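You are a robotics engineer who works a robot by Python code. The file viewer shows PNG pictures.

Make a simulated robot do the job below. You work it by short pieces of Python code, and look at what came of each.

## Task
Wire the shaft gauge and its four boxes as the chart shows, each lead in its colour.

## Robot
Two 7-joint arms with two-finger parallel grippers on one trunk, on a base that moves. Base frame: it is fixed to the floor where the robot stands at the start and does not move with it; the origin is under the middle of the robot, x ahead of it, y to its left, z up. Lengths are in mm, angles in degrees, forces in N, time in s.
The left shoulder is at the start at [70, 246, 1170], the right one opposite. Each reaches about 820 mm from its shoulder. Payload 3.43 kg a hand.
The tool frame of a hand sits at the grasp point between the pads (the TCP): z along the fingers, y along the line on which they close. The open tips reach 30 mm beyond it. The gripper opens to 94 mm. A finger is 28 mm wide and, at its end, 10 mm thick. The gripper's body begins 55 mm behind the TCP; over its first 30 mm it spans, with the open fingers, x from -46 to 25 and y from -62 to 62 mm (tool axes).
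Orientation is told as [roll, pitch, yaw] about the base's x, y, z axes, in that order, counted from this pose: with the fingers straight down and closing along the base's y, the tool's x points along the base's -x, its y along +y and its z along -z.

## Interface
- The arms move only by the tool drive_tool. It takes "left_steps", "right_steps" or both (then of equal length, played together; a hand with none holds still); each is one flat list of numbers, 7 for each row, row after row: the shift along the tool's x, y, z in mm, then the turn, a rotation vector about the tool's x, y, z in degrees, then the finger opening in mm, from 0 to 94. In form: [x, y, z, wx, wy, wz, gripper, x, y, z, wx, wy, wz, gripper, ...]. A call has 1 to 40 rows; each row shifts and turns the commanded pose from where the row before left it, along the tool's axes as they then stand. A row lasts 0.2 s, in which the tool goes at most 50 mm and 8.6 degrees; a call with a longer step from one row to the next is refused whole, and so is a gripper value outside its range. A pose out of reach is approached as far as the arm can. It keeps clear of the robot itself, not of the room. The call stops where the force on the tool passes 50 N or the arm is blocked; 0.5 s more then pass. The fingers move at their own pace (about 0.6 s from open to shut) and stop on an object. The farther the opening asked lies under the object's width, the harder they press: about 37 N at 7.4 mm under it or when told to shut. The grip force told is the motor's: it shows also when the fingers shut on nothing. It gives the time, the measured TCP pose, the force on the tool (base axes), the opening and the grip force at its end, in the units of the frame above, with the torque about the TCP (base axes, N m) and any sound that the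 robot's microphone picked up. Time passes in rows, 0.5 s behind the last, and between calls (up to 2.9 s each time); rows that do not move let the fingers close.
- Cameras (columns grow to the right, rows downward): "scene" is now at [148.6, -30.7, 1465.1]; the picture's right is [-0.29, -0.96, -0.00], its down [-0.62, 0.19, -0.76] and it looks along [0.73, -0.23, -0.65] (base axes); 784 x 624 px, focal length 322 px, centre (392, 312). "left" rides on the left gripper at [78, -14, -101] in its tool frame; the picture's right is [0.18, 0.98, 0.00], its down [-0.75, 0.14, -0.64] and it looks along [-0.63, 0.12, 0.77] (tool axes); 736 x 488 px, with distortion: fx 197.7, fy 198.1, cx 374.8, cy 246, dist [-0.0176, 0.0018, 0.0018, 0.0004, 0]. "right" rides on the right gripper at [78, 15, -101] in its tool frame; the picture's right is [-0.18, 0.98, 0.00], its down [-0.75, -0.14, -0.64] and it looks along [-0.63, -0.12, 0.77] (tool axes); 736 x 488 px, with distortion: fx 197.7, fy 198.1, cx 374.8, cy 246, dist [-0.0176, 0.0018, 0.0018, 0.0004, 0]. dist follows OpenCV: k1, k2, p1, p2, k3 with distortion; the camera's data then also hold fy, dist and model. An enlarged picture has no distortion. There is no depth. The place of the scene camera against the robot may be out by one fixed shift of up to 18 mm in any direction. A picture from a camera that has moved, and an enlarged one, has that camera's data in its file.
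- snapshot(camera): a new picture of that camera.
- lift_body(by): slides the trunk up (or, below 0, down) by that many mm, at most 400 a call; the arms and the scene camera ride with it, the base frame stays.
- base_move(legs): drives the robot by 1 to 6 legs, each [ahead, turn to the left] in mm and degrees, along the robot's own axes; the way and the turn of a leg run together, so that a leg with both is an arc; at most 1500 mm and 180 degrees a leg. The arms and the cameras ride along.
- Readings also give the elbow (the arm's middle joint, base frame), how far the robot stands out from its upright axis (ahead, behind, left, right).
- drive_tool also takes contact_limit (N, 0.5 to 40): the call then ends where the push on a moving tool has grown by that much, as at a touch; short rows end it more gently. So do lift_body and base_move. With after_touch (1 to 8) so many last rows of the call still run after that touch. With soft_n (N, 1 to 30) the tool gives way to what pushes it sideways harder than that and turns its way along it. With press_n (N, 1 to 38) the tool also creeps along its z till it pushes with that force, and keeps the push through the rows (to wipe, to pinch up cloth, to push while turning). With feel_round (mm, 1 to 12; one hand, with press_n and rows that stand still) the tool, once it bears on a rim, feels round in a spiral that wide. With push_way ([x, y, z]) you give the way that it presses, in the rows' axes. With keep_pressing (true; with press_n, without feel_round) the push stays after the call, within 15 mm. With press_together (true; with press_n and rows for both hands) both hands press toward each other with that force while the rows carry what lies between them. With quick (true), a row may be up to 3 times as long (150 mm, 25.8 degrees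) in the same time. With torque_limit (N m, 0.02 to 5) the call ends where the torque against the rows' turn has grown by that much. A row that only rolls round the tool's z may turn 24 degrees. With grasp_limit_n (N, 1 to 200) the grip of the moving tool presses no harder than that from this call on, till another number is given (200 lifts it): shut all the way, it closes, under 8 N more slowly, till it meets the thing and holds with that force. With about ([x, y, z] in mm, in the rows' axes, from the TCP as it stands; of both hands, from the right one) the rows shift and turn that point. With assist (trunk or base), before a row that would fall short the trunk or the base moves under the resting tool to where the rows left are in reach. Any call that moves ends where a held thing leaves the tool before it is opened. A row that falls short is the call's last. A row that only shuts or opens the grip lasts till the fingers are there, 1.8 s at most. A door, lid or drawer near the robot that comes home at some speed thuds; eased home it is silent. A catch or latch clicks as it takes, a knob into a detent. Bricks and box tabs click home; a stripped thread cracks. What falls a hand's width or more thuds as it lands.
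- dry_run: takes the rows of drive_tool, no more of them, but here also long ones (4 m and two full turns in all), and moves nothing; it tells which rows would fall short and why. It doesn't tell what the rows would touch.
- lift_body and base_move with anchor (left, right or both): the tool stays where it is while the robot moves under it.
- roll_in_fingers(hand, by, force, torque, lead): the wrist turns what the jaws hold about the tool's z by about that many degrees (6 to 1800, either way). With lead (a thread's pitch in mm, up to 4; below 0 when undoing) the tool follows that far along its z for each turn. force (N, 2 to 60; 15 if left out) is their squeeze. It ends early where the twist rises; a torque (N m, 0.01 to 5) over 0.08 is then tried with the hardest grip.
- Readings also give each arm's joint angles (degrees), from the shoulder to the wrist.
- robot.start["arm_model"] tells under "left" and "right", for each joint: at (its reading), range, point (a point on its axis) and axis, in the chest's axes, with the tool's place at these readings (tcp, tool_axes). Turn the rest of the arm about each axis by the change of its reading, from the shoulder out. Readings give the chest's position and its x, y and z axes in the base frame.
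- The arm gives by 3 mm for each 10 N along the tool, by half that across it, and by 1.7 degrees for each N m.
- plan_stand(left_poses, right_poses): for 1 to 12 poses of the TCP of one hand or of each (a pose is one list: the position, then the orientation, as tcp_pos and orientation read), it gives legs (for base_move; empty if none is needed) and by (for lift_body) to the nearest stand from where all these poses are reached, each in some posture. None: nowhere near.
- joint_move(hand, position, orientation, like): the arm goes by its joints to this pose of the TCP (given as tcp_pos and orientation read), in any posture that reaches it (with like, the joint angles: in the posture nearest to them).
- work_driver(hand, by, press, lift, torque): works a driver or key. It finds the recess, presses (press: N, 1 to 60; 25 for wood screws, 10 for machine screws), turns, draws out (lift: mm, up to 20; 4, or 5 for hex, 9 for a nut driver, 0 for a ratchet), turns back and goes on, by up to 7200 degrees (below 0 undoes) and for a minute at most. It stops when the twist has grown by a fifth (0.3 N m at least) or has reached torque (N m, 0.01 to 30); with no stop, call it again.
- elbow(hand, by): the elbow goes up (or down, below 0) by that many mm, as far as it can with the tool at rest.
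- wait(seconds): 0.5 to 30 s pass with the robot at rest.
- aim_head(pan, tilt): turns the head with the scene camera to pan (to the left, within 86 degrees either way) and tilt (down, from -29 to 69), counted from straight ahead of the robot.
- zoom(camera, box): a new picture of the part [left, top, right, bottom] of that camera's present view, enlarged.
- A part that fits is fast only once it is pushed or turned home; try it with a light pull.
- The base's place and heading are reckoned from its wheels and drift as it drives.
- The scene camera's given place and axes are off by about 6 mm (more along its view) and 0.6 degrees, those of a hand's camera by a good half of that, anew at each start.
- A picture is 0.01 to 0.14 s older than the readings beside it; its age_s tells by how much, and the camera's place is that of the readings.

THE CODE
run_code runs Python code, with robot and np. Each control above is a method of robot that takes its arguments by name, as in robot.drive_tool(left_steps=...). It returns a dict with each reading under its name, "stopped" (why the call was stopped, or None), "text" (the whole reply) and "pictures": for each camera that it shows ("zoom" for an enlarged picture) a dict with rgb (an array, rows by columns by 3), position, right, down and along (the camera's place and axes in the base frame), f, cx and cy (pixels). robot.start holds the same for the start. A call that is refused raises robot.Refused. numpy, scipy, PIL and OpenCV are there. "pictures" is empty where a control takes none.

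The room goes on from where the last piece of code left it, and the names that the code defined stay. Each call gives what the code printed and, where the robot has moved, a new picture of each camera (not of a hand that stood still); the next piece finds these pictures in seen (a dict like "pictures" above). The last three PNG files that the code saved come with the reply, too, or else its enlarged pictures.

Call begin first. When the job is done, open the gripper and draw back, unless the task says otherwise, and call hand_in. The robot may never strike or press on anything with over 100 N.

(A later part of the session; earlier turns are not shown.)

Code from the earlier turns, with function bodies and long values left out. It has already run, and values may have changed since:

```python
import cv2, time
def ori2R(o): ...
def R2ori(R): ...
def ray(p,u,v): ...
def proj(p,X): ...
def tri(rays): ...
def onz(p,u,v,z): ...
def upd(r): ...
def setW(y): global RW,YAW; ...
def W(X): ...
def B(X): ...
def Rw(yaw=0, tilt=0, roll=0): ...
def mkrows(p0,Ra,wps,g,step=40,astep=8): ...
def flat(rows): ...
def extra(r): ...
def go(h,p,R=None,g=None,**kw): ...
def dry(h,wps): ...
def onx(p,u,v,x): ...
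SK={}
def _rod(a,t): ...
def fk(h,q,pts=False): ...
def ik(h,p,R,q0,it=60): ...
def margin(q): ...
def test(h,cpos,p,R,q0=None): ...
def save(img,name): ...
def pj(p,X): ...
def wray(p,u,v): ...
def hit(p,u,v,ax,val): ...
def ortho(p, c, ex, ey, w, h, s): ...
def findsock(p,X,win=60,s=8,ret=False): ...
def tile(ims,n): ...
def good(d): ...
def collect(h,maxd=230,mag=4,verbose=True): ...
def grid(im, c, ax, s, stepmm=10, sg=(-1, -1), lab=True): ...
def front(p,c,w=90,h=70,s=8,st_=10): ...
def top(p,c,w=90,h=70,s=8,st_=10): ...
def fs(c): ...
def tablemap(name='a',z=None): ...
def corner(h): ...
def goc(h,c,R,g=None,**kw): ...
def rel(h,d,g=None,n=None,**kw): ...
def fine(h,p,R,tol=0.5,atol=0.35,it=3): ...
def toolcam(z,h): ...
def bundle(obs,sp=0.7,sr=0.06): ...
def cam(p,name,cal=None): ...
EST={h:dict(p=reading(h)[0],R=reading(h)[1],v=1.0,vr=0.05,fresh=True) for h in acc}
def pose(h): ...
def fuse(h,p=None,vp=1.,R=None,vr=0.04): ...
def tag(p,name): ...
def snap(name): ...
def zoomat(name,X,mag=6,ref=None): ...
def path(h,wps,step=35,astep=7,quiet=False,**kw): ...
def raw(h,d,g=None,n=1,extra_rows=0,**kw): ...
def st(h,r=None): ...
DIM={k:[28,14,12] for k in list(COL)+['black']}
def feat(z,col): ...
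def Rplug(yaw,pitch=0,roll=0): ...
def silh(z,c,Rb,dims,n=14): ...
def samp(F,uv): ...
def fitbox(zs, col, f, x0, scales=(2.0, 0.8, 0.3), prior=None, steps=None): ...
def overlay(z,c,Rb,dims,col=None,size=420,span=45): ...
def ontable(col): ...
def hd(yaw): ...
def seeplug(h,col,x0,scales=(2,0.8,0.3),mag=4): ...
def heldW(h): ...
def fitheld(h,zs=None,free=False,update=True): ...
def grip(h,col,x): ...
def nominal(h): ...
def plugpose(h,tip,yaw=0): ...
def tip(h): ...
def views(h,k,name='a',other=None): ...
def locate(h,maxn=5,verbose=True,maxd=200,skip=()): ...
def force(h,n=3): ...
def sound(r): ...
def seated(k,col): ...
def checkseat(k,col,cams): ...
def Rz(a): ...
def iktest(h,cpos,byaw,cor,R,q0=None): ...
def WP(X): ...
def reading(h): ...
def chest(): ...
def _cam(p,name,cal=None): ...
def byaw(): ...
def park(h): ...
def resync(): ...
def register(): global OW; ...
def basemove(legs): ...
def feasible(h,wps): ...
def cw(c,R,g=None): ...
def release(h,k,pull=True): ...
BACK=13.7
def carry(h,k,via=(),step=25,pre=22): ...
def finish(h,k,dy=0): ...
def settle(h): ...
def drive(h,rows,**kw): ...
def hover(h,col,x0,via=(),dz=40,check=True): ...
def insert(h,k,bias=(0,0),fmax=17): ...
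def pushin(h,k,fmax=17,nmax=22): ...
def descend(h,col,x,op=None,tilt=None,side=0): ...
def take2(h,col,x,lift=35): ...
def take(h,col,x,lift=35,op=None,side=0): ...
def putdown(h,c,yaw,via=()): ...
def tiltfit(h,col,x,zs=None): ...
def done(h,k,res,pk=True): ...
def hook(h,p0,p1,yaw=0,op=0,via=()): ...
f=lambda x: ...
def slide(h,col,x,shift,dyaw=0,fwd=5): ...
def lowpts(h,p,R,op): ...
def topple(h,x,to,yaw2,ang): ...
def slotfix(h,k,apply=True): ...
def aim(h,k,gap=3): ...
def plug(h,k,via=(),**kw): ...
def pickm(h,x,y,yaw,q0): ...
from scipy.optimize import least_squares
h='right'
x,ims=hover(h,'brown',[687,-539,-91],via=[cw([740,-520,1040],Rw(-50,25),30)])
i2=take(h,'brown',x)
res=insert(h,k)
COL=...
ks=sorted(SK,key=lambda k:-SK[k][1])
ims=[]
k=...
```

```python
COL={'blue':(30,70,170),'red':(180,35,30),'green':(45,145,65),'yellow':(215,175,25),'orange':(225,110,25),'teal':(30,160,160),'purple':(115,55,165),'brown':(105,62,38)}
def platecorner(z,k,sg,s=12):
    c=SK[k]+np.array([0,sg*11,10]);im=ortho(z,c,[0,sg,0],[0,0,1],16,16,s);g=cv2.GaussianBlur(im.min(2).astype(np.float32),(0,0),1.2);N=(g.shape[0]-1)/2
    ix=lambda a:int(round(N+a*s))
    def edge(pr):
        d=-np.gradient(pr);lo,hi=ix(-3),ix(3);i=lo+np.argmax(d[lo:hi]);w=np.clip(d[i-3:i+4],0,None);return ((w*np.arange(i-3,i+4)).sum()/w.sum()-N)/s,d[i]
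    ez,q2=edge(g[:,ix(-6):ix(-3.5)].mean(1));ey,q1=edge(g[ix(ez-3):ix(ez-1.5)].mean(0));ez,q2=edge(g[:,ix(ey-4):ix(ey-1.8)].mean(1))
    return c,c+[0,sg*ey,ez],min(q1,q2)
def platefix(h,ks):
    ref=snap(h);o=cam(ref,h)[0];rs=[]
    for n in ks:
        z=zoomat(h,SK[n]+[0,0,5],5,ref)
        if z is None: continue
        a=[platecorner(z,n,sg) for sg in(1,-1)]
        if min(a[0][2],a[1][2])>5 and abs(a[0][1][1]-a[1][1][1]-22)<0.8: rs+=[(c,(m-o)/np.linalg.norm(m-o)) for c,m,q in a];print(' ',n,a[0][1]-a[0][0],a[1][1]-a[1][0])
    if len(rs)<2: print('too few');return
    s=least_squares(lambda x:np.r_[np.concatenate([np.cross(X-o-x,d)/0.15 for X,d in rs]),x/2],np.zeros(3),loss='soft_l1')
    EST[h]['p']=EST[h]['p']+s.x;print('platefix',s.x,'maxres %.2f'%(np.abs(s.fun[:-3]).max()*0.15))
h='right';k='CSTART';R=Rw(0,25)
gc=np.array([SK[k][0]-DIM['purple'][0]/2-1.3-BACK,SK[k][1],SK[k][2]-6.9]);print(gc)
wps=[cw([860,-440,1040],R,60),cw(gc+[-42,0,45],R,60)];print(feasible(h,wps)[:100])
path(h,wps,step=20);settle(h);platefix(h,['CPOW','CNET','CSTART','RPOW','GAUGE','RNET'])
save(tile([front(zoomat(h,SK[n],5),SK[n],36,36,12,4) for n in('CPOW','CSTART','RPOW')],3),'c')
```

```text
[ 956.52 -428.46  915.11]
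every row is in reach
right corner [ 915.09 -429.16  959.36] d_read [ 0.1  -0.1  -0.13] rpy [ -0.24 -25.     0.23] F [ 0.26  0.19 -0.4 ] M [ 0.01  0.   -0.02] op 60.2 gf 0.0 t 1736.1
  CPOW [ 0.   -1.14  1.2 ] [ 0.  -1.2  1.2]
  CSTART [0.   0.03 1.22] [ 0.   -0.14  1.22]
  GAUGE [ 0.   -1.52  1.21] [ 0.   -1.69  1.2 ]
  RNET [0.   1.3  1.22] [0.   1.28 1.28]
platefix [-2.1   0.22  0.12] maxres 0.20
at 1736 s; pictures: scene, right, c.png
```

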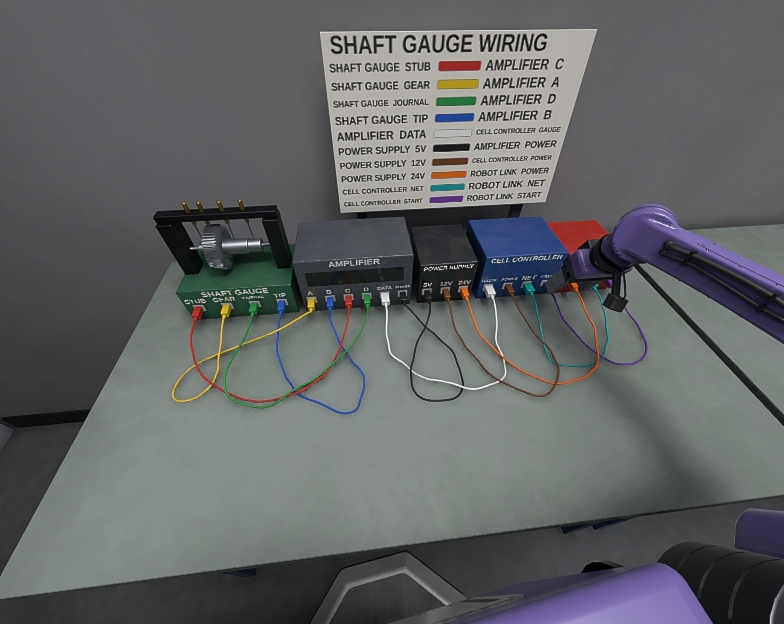

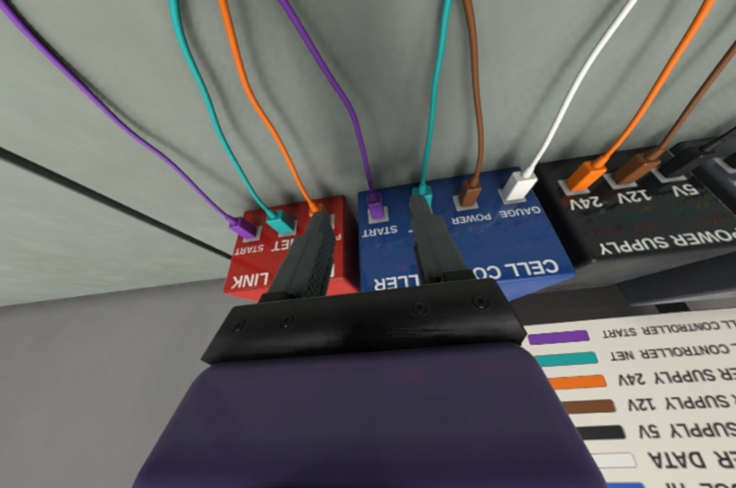

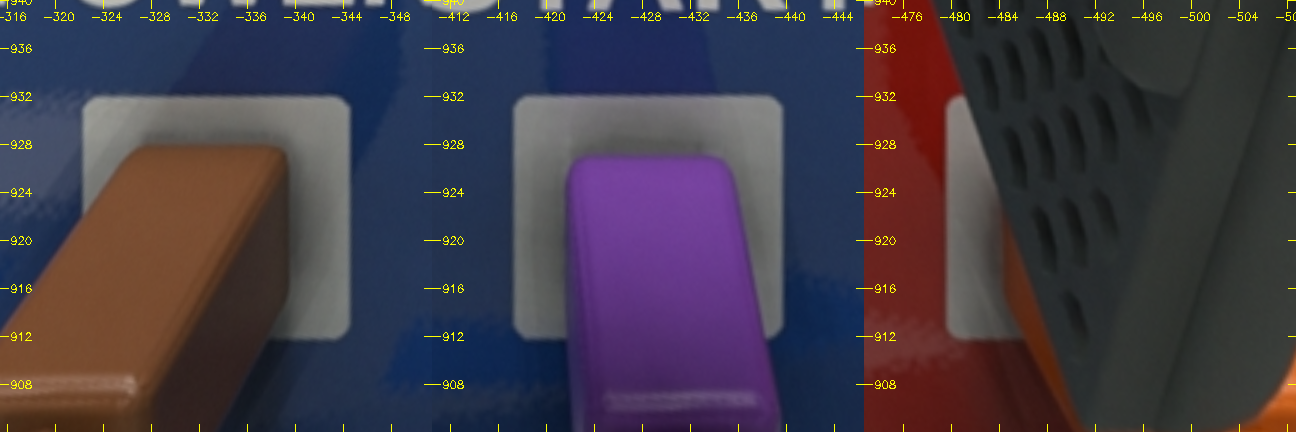

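```python
goc(h,gc+[-10,0,28],R,22,step=8,quiet=True);settle(h);platefix(h,['CPOW','CNET','CSTART','RPOW','GAUGE','RSTART'])
r=goc(h,gc+[0,0,0.3],R,22,step=3,contact_limit=3);settle(h);platefix(h,['CPOW','CNET','CSTART','RPOW','GAUGE','RSTART']);st(h);print(corner(h)-gc)
save(zoomat(h,SK[k]-[15,0,0],4)['rgb'][::-1,::-1],'c')
```

```text
CPOW [ 0.   -0.94 -0.02] [ 0.   -1.04  0.11]
  CNET [ 0.   -0.46  0.22] [ 0.   -0.7   0.31]
  RPOW [0.   0.53 0.7 ] [0.   0.48 0.73]
  GAUGE [ 0.   -1.05 -0.13] [ 0.   -1.36 -0.06]
  RSTART [0.   1.88 1.12] [0.   1.88 1.2 ]
platefix [-1.42  0.33  0.59] maxres 0.50
right corner [ 956.88 -428.52  915.2 ] d_read [ 1.7  -0.28 -0.97] rpy [  0. -25.  -0.] F [-0.13 -0.25  0.6 ] M [ 0.03 -0.    0.06] op 21.9 gf 0.2 t 1740.8
  CPOW [0.   0.32 1.02] [0.   0.11 1.07]
  CNET [0.   0.53 1.15] [0.   0.19 1.23]
  RPOW [0.   0.88 1.55] [0.   0.77 1.61]
  GAUGE [0.   0.46 0.87] [0.   0.05 0.93]
  RSTART [0.   1.77 1.89] [0.   1.64 1.95]
platefix [-0.57 -0.49 -0.98] maxres 0.40
right corner [ 956.95 -429.05  914.07] d_read [1.66 0.22 0.07] rpy [  0.13 -24.98  -0.14] F [-0.94  0.65 -0.6 ] M [-0.01 -0.04  0.  ] op 21.9 gf 0.0 t 1741.0
[ 0.43 -0.59 -1.04]
at 1741 s; pictures: scene, right, c.png
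```

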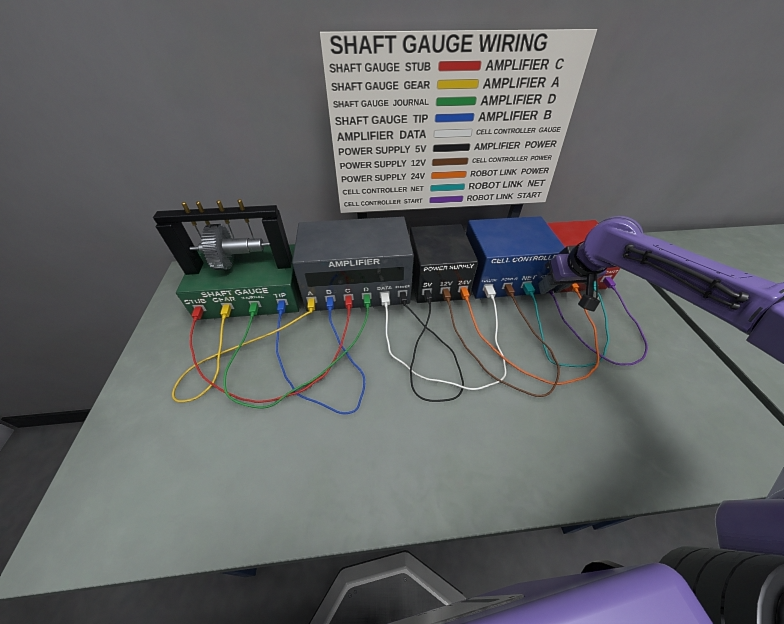

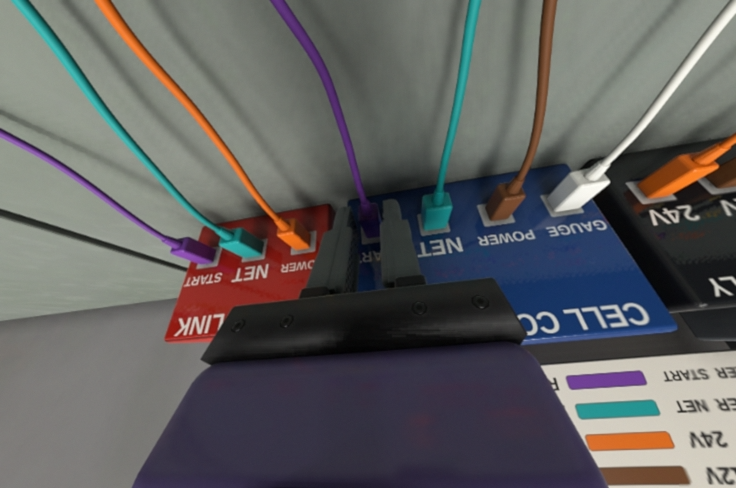

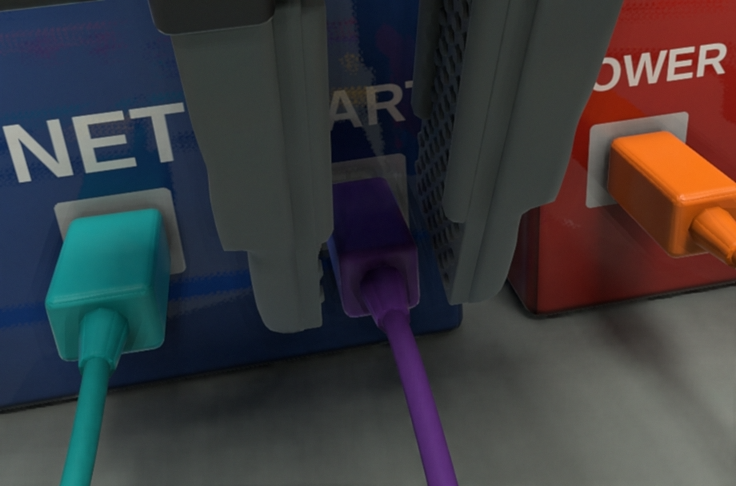

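```python
raw(h,[-1.3,0.6,0.6]);settle(h)
raw(h,[0,0,0],0,extra_rows=2);st(h);F=force(h);print(F)
for i in range(9):
    lat=np.where(np.abs(F[1:])>1.1,F[1:],0)
    r=raw(h,[1.5,*np.clip(0.25*lat,-0.8,0.8)]);r2=robot.wait(seconds=0.5);upd(r2);F=W(r2[h+'_mean force']);print(F.round(1),[l for l in (r['text']+r2['text']).split('\n') if 'heard' in l])
    if F[0]<-17 or r['stopped']: break
raw(h,[F[0]*0.27,0,0],n=3);print('left on it',force(h))
raw(h,[0,0,0],21,extra_rows=2);raw(h,[-10,0,28],n=4);raw(h,[-35,0,15],n=2);raw(h,[0,0,0],60,extra_rows=2)
platefix(h,['CPOW','CNET','CSTART','RPOW','GAUGE','RNET'])
save(tile([front(zoomat(h,SK[n],5),SK[n],36,36,12,4) for n in('CPOW','CSTART','RNET')],3),'c')
```

```text
right corner [ 956.   -428.4   914.74] d_read [2.4  0.24 0.6 ] rpy [  0.13 -24.98  -0.14] F [-0.41 -0.02  0.2 ] M [0.02 0.01 0.03] op 12.6 gf 37.2 t 1743.0
[-0.   -1.    0.53]
[-2.3  0.1  0.1] []
[-6.9  1.1 -0. ] []
[-7.7 -0.4  0.2] []
[-11.7   0.2  -0. ] []
[-14.2   0.2   0.1] []
[-16.6  -0.1  -0.1] []
[-18.8  -0.5   0.2] []
left on it [-10.14  -1.92   0.14]
  CPOW [ 0.   -0.47  0.54] [ 0.   -0.69  0.61]
  CSTART [0.   0.03 0.79] [ 0.   -0.29  0.81]
  GAUGE [ 0.   -0.39  0.47] [ 0.   -0.78  0.53]
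  RNET [0.   0.72 1.03] [0.   0.62 1.05]
platefix [-0.9   0.16 -0.15] maxres 0.32
at 1757 s; pictures: scene, right, c.png
```

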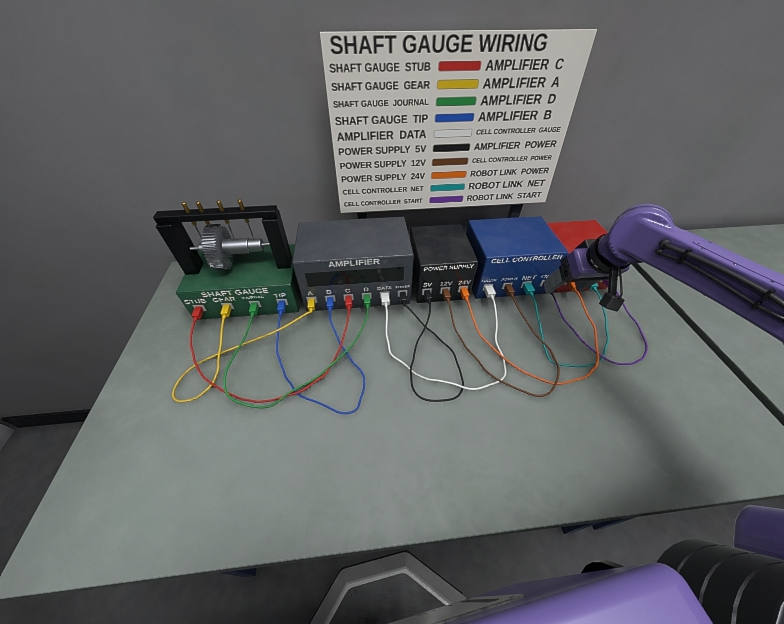

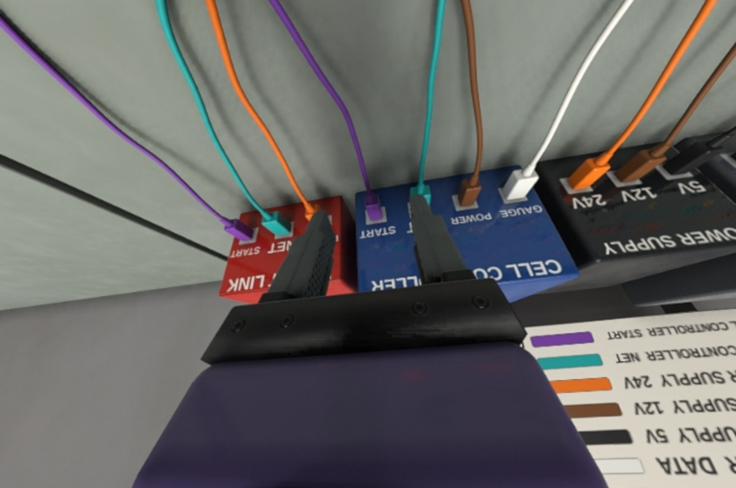

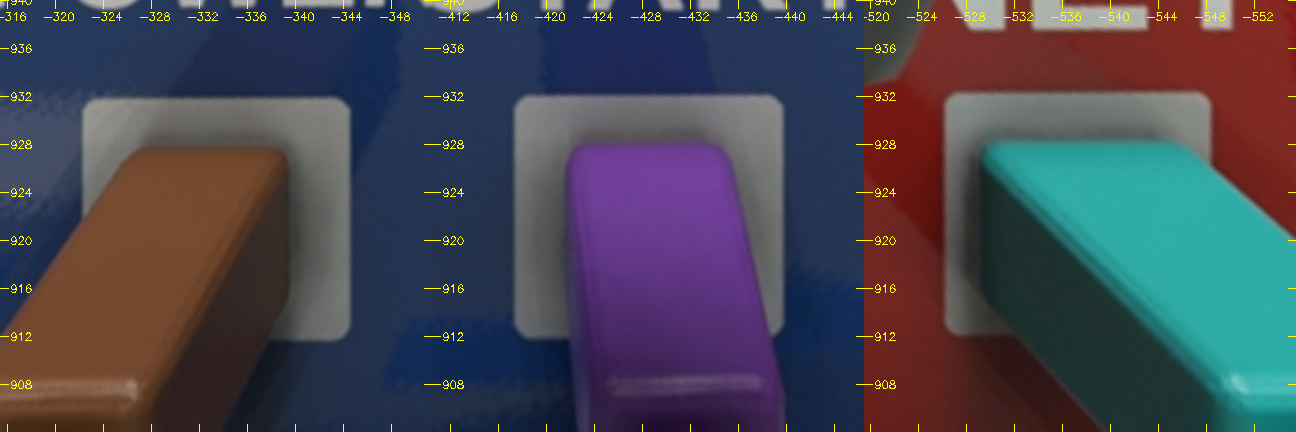

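```python
w=[([880,-435,1040],None),(np.array([690,-640,1150.]),Rw(6.5,25),90)];t=feasible(h,w);print(t[:100])
if t.startswith('every'): path(h,w,step=25)
upd(robot.wait(seconds=8));st('left');st('right')
ims=[ortho(zoomat('scene',SK[k],6),SK[k],[0,-1,0],[0,0,-1],52,64,6) for k in ks]
save(np.vstack([np.hstack(ims[i:i+5]) for i in range(0,20,5)]),'a')
```

```text
every row is in reach
right corner [ 694.19 -641.79 1117.92] d_read [ 0.62 -0.4  -0.19] rpy [  0.1  -25.15   6.49] F [0.45 0.56 0.9 ] M [ 0.01  0.   -0.01] op 89.8 gf 0.0 t 1760.5
left corner [ 660.77  600.08 1119.19] d_read [0.62 0.84 0.85] rpy [ -0.36 -25.     6.77] F [-1.01  0.21  0.2 ] M [-0.03  0.   -0.01] op 90.1 gf 0.1 t 1768.5
right corner [ 694.19 -641.79 1117.92] d_read [ 0.49 -0.34 -0.29] rpy [  0.1  -25.15   6.49] F [-0.53  0.36 -0.4 ] M [-0.02 -0.01  0.  ] op 89.8 gf 0.0 t 1768.5
at 1769 s; pictures: scene, right, a.png
```

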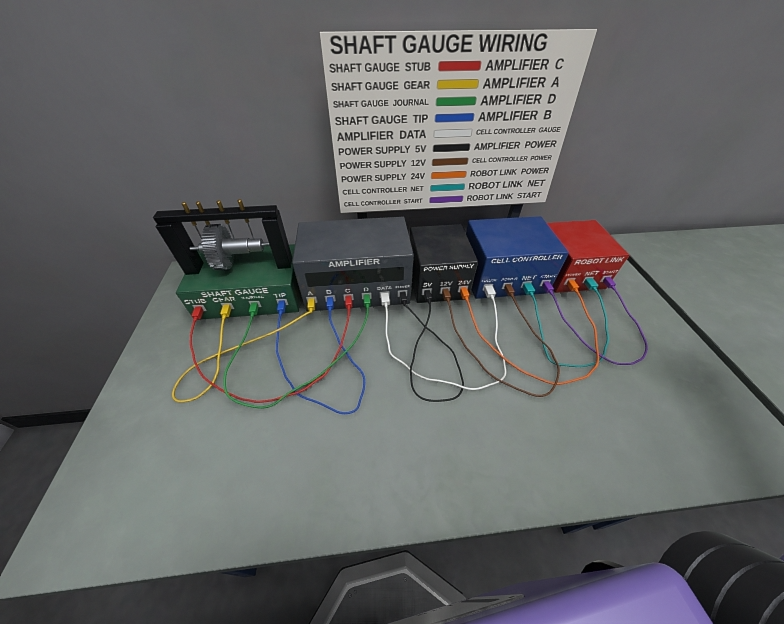

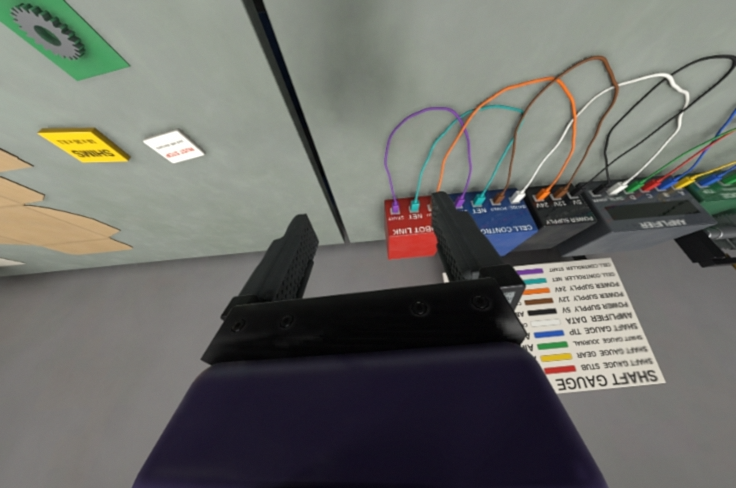

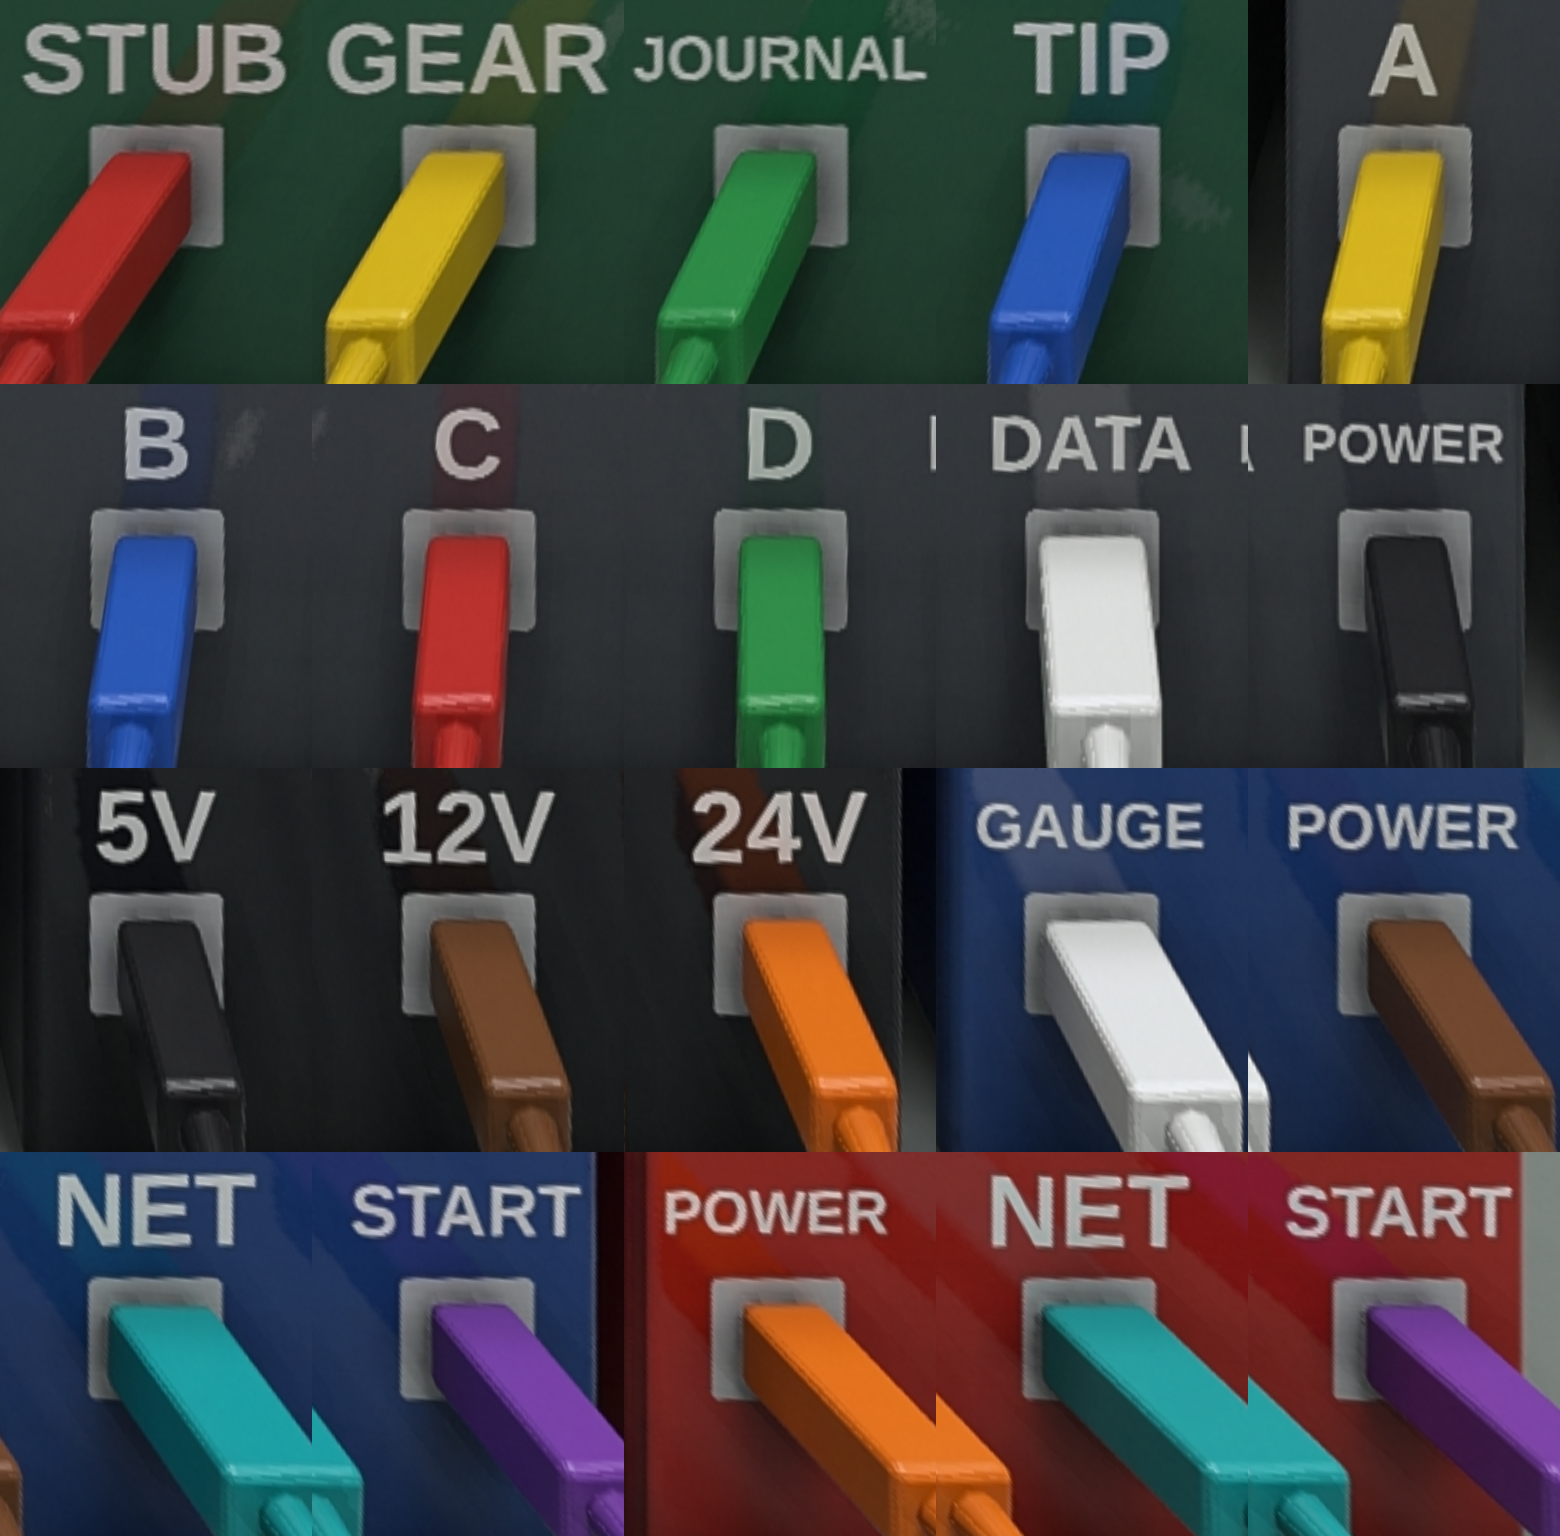

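Request:
hand_in()

```text
Handed in.
```

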